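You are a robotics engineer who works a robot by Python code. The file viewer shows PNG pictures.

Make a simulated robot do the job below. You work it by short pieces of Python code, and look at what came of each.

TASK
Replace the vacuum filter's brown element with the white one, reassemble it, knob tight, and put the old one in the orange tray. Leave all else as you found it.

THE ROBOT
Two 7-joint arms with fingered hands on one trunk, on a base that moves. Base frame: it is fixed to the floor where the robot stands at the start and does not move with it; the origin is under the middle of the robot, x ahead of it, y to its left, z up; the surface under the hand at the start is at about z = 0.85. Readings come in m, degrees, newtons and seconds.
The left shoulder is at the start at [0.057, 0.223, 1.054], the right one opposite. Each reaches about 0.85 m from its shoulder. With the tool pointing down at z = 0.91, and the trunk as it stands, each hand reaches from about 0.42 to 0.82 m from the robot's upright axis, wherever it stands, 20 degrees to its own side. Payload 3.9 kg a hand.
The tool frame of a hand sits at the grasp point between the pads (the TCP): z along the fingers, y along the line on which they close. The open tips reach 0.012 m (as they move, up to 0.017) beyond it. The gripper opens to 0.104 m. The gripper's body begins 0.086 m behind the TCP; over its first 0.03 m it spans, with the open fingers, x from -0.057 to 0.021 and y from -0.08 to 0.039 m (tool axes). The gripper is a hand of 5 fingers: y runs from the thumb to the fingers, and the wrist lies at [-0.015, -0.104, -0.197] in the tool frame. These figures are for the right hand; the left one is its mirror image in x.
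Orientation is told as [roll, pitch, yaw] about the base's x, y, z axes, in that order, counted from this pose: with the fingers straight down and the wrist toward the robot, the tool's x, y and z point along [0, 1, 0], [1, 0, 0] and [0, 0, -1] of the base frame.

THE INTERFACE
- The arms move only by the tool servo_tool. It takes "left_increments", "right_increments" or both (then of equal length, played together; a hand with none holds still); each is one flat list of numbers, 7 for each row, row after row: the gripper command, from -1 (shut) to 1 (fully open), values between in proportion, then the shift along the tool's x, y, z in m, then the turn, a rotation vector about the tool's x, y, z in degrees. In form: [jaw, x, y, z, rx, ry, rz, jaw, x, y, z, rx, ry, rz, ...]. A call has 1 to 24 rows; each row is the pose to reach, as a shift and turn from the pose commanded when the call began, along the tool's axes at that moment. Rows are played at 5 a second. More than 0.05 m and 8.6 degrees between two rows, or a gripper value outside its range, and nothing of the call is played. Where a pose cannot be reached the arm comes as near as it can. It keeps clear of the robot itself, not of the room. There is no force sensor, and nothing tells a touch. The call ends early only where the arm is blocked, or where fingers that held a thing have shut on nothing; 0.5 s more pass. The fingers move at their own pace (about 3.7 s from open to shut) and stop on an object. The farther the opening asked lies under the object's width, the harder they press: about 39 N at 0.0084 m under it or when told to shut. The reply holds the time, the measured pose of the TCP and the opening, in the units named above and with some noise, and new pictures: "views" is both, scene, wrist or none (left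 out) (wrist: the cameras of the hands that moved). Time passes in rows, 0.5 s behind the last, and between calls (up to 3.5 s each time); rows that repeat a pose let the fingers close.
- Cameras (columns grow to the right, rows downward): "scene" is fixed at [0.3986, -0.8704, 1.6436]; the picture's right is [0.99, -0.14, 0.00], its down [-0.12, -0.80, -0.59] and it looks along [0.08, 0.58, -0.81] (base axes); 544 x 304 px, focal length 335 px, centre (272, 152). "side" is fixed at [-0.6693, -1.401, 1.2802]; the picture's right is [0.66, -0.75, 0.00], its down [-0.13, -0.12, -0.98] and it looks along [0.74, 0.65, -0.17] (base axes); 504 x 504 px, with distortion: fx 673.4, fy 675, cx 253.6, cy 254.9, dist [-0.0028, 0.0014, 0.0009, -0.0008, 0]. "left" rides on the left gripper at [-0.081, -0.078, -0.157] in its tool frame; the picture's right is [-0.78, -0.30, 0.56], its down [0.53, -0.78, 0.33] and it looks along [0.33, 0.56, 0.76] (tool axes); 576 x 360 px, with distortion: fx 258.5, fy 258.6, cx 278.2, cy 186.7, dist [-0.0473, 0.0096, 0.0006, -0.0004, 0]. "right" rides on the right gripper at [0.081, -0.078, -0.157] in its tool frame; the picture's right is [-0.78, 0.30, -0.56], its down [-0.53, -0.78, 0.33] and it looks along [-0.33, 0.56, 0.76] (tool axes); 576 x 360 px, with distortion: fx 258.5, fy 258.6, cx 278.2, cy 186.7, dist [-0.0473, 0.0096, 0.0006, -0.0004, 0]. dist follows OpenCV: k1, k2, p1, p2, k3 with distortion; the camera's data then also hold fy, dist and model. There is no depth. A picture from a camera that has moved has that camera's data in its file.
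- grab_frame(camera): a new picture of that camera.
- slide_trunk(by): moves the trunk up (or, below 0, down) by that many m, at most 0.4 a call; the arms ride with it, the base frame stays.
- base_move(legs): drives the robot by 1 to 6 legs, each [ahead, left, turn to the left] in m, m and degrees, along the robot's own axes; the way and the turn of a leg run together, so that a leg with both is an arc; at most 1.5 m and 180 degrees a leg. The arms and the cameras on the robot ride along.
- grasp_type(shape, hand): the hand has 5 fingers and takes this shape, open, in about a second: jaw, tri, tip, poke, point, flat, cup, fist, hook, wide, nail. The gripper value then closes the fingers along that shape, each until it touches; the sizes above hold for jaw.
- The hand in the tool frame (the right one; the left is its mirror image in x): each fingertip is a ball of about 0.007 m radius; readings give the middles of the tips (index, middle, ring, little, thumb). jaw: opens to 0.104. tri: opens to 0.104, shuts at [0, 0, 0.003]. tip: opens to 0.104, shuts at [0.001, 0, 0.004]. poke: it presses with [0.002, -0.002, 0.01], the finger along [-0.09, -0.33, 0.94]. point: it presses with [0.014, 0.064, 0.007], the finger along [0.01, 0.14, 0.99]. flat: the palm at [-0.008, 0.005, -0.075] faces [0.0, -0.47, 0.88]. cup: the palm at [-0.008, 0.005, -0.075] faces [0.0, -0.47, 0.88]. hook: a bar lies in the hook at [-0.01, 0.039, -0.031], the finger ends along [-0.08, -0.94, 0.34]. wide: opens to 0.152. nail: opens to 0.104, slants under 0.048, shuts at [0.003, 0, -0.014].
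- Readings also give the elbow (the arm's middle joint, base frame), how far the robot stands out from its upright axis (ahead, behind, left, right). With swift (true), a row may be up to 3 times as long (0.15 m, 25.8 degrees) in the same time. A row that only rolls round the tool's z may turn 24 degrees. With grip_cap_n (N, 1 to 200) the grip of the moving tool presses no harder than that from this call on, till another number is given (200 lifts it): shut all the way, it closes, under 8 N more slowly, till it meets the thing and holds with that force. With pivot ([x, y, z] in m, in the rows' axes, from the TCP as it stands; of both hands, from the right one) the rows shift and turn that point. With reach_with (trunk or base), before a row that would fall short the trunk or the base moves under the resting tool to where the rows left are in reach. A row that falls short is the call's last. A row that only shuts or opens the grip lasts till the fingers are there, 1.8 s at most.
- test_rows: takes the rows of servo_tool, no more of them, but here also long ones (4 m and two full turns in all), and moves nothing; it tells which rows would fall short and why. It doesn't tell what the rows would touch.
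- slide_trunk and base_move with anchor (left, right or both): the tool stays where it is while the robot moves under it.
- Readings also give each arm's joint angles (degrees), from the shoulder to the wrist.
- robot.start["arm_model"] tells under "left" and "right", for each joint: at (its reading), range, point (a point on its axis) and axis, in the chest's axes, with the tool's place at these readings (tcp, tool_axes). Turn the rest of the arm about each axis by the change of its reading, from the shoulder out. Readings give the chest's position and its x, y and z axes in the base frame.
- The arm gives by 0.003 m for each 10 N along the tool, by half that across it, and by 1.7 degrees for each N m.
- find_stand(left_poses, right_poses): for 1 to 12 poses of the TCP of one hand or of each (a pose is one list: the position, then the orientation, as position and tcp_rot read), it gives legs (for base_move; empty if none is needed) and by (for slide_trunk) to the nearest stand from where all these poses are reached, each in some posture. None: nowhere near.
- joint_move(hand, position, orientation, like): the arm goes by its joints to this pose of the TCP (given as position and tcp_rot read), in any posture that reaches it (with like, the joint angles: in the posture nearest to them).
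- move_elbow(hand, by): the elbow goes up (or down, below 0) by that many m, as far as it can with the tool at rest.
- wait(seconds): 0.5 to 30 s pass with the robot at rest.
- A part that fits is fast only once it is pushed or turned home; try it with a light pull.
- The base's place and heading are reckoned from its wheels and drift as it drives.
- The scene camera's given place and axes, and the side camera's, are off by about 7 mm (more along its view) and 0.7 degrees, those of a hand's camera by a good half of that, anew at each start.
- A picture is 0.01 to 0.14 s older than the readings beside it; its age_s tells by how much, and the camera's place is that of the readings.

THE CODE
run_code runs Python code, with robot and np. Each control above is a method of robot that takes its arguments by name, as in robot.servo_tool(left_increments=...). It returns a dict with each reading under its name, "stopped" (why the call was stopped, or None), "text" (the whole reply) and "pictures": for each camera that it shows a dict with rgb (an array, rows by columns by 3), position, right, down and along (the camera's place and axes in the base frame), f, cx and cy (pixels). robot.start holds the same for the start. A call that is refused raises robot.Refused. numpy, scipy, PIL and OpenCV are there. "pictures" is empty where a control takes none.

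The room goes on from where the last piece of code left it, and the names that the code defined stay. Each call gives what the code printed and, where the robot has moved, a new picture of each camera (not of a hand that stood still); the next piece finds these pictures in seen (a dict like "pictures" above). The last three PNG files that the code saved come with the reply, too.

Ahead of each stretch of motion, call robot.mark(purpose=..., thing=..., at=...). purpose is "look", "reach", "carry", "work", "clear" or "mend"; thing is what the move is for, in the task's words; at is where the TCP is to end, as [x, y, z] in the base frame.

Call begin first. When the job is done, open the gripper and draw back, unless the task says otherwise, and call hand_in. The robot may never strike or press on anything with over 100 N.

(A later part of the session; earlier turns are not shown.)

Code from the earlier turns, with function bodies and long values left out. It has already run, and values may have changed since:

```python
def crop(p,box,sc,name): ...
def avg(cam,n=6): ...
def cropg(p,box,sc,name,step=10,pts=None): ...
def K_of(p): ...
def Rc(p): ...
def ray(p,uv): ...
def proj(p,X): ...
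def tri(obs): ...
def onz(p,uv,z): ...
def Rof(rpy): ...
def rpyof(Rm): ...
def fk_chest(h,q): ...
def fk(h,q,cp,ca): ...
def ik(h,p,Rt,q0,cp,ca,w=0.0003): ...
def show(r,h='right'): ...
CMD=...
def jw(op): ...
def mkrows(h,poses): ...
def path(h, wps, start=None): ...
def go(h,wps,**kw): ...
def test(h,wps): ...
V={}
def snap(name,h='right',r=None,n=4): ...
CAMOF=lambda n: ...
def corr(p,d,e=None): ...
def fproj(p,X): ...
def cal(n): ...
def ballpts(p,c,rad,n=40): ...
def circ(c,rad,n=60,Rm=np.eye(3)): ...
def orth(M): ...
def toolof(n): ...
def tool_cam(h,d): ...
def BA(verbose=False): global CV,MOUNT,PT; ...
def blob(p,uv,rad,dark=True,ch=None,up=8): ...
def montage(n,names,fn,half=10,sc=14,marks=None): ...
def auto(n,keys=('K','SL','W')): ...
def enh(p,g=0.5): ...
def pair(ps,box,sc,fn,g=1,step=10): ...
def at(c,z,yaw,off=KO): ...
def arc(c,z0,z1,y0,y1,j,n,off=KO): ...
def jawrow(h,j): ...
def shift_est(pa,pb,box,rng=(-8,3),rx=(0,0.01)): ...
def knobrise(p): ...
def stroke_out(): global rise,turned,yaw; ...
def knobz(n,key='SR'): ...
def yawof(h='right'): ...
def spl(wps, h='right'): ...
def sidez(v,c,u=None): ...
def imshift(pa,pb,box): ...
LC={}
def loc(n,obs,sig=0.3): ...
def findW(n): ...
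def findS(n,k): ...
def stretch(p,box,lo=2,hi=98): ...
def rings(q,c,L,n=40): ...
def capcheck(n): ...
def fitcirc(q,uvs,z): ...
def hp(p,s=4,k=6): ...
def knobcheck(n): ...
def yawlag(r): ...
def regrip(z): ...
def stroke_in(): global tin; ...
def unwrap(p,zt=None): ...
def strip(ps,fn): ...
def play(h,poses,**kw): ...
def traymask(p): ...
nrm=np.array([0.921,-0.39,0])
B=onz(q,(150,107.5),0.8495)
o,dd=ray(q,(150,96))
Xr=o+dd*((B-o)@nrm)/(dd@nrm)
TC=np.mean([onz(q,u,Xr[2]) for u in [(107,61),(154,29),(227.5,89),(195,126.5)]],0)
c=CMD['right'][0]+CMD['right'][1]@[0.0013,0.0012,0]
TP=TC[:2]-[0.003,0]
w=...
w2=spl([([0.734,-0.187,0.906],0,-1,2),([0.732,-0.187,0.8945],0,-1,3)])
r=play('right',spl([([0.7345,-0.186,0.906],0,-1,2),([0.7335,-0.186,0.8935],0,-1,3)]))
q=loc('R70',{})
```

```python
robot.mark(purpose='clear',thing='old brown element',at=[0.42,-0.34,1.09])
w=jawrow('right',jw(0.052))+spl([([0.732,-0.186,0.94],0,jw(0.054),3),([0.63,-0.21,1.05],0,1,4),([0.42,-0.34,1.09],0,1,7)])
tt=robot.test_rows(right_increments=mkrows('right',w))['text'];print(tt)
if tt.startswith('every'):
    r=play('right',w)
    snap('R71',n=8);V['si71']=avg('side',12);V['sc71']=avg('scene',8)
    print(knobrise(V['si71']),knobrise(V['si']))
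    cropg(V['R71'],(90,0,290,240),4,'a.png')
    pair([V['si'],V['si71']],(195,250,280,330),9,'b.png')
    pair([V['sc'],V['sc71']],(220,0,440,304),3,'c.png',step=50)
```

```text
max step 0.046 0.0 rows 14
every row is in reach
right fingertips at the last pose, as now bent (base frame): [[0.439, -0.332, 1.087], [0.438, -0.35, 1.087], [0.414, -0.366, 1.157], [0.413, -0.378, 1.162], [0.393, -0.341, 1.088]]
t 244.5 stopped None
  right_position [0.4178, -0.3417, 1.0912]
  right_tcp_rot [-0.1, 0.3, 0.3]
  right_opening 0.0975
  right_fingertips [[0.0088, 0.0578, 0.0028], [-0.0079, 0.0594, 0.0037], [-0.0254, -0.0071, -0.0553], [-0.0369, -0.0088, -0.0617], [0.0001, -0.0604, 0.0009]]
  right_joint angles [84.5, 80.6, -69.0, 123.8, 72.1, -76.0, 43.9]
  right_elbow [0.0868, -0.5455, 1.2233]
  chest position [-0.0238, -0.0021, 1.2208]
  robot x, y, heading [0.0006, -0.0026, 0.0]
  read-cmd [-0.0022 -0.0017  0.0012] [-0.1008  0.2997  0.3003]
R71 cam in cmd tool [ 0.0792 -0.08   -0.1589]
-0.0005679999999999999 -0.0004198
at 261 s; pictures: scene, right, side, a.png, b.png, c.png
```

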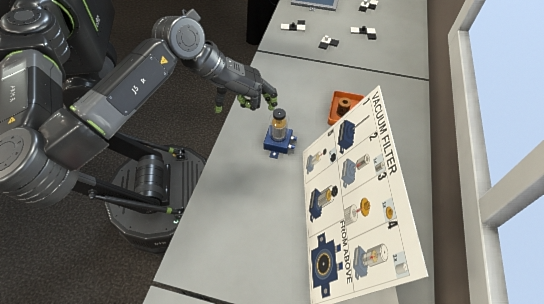

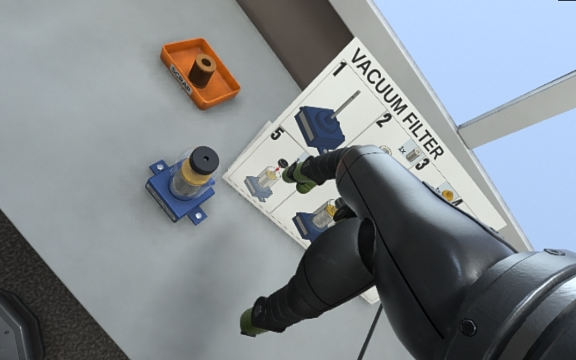

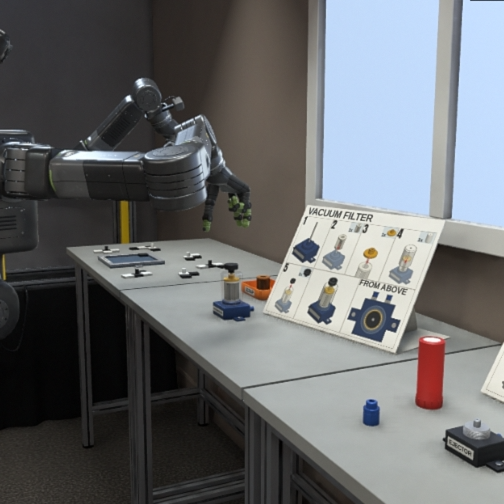

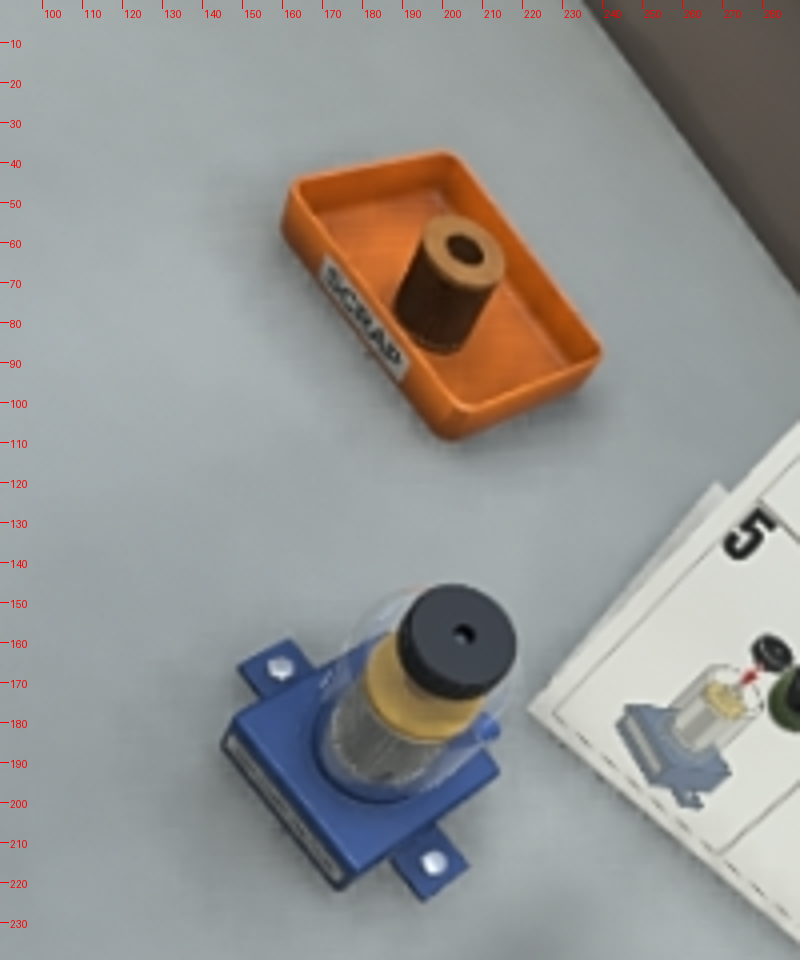

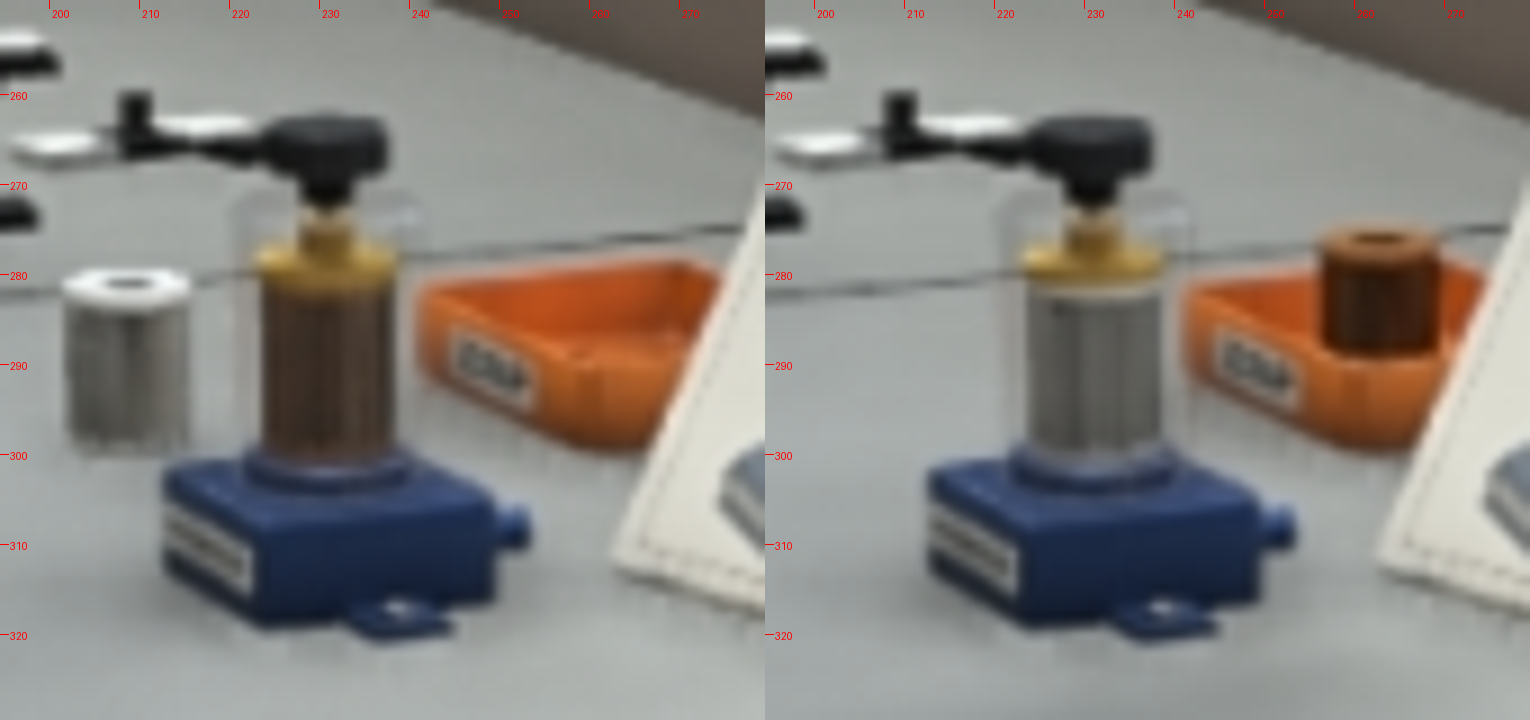

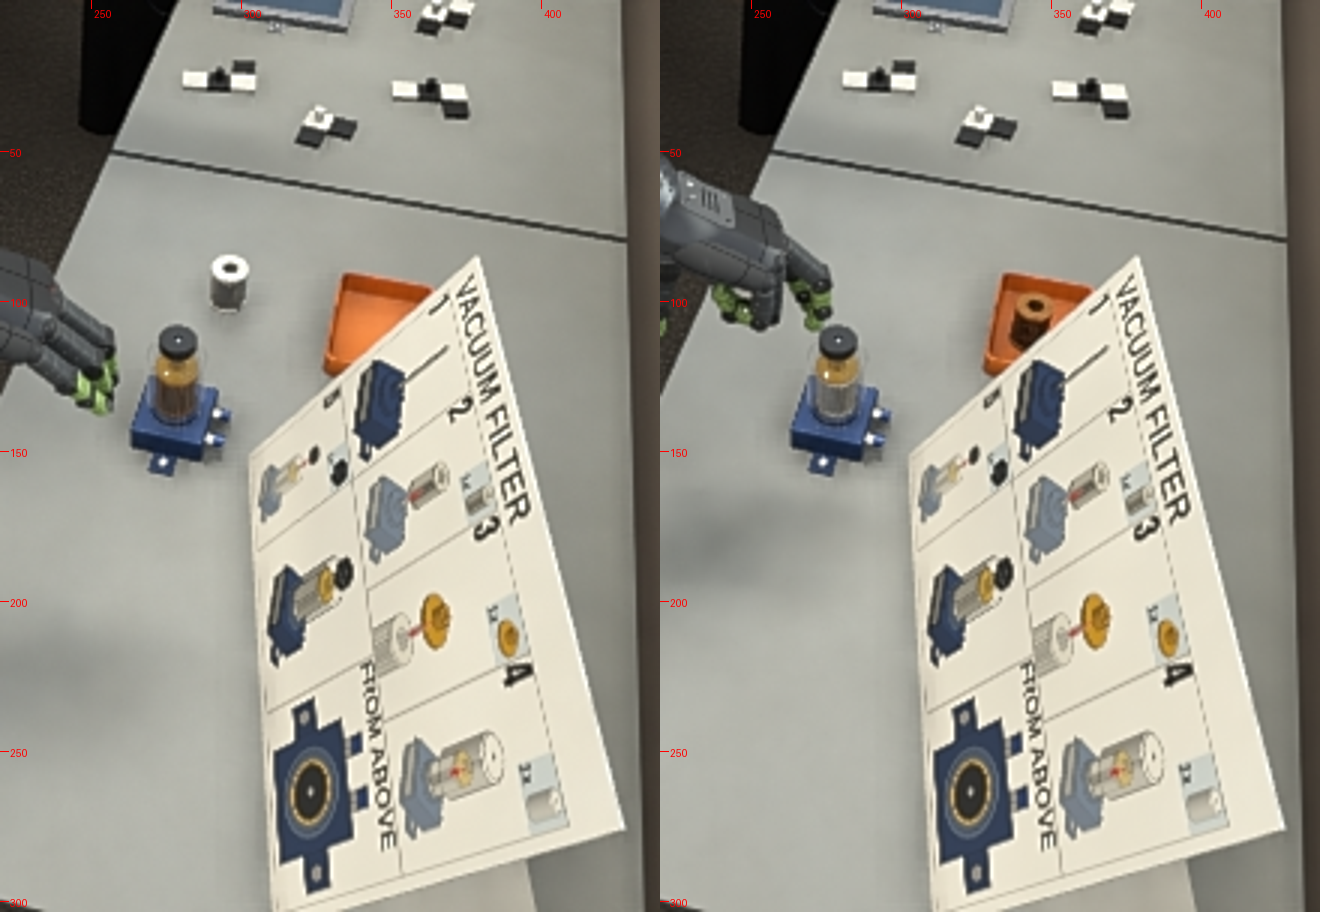

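Request:
hand_in()

```text
Handed in.
```

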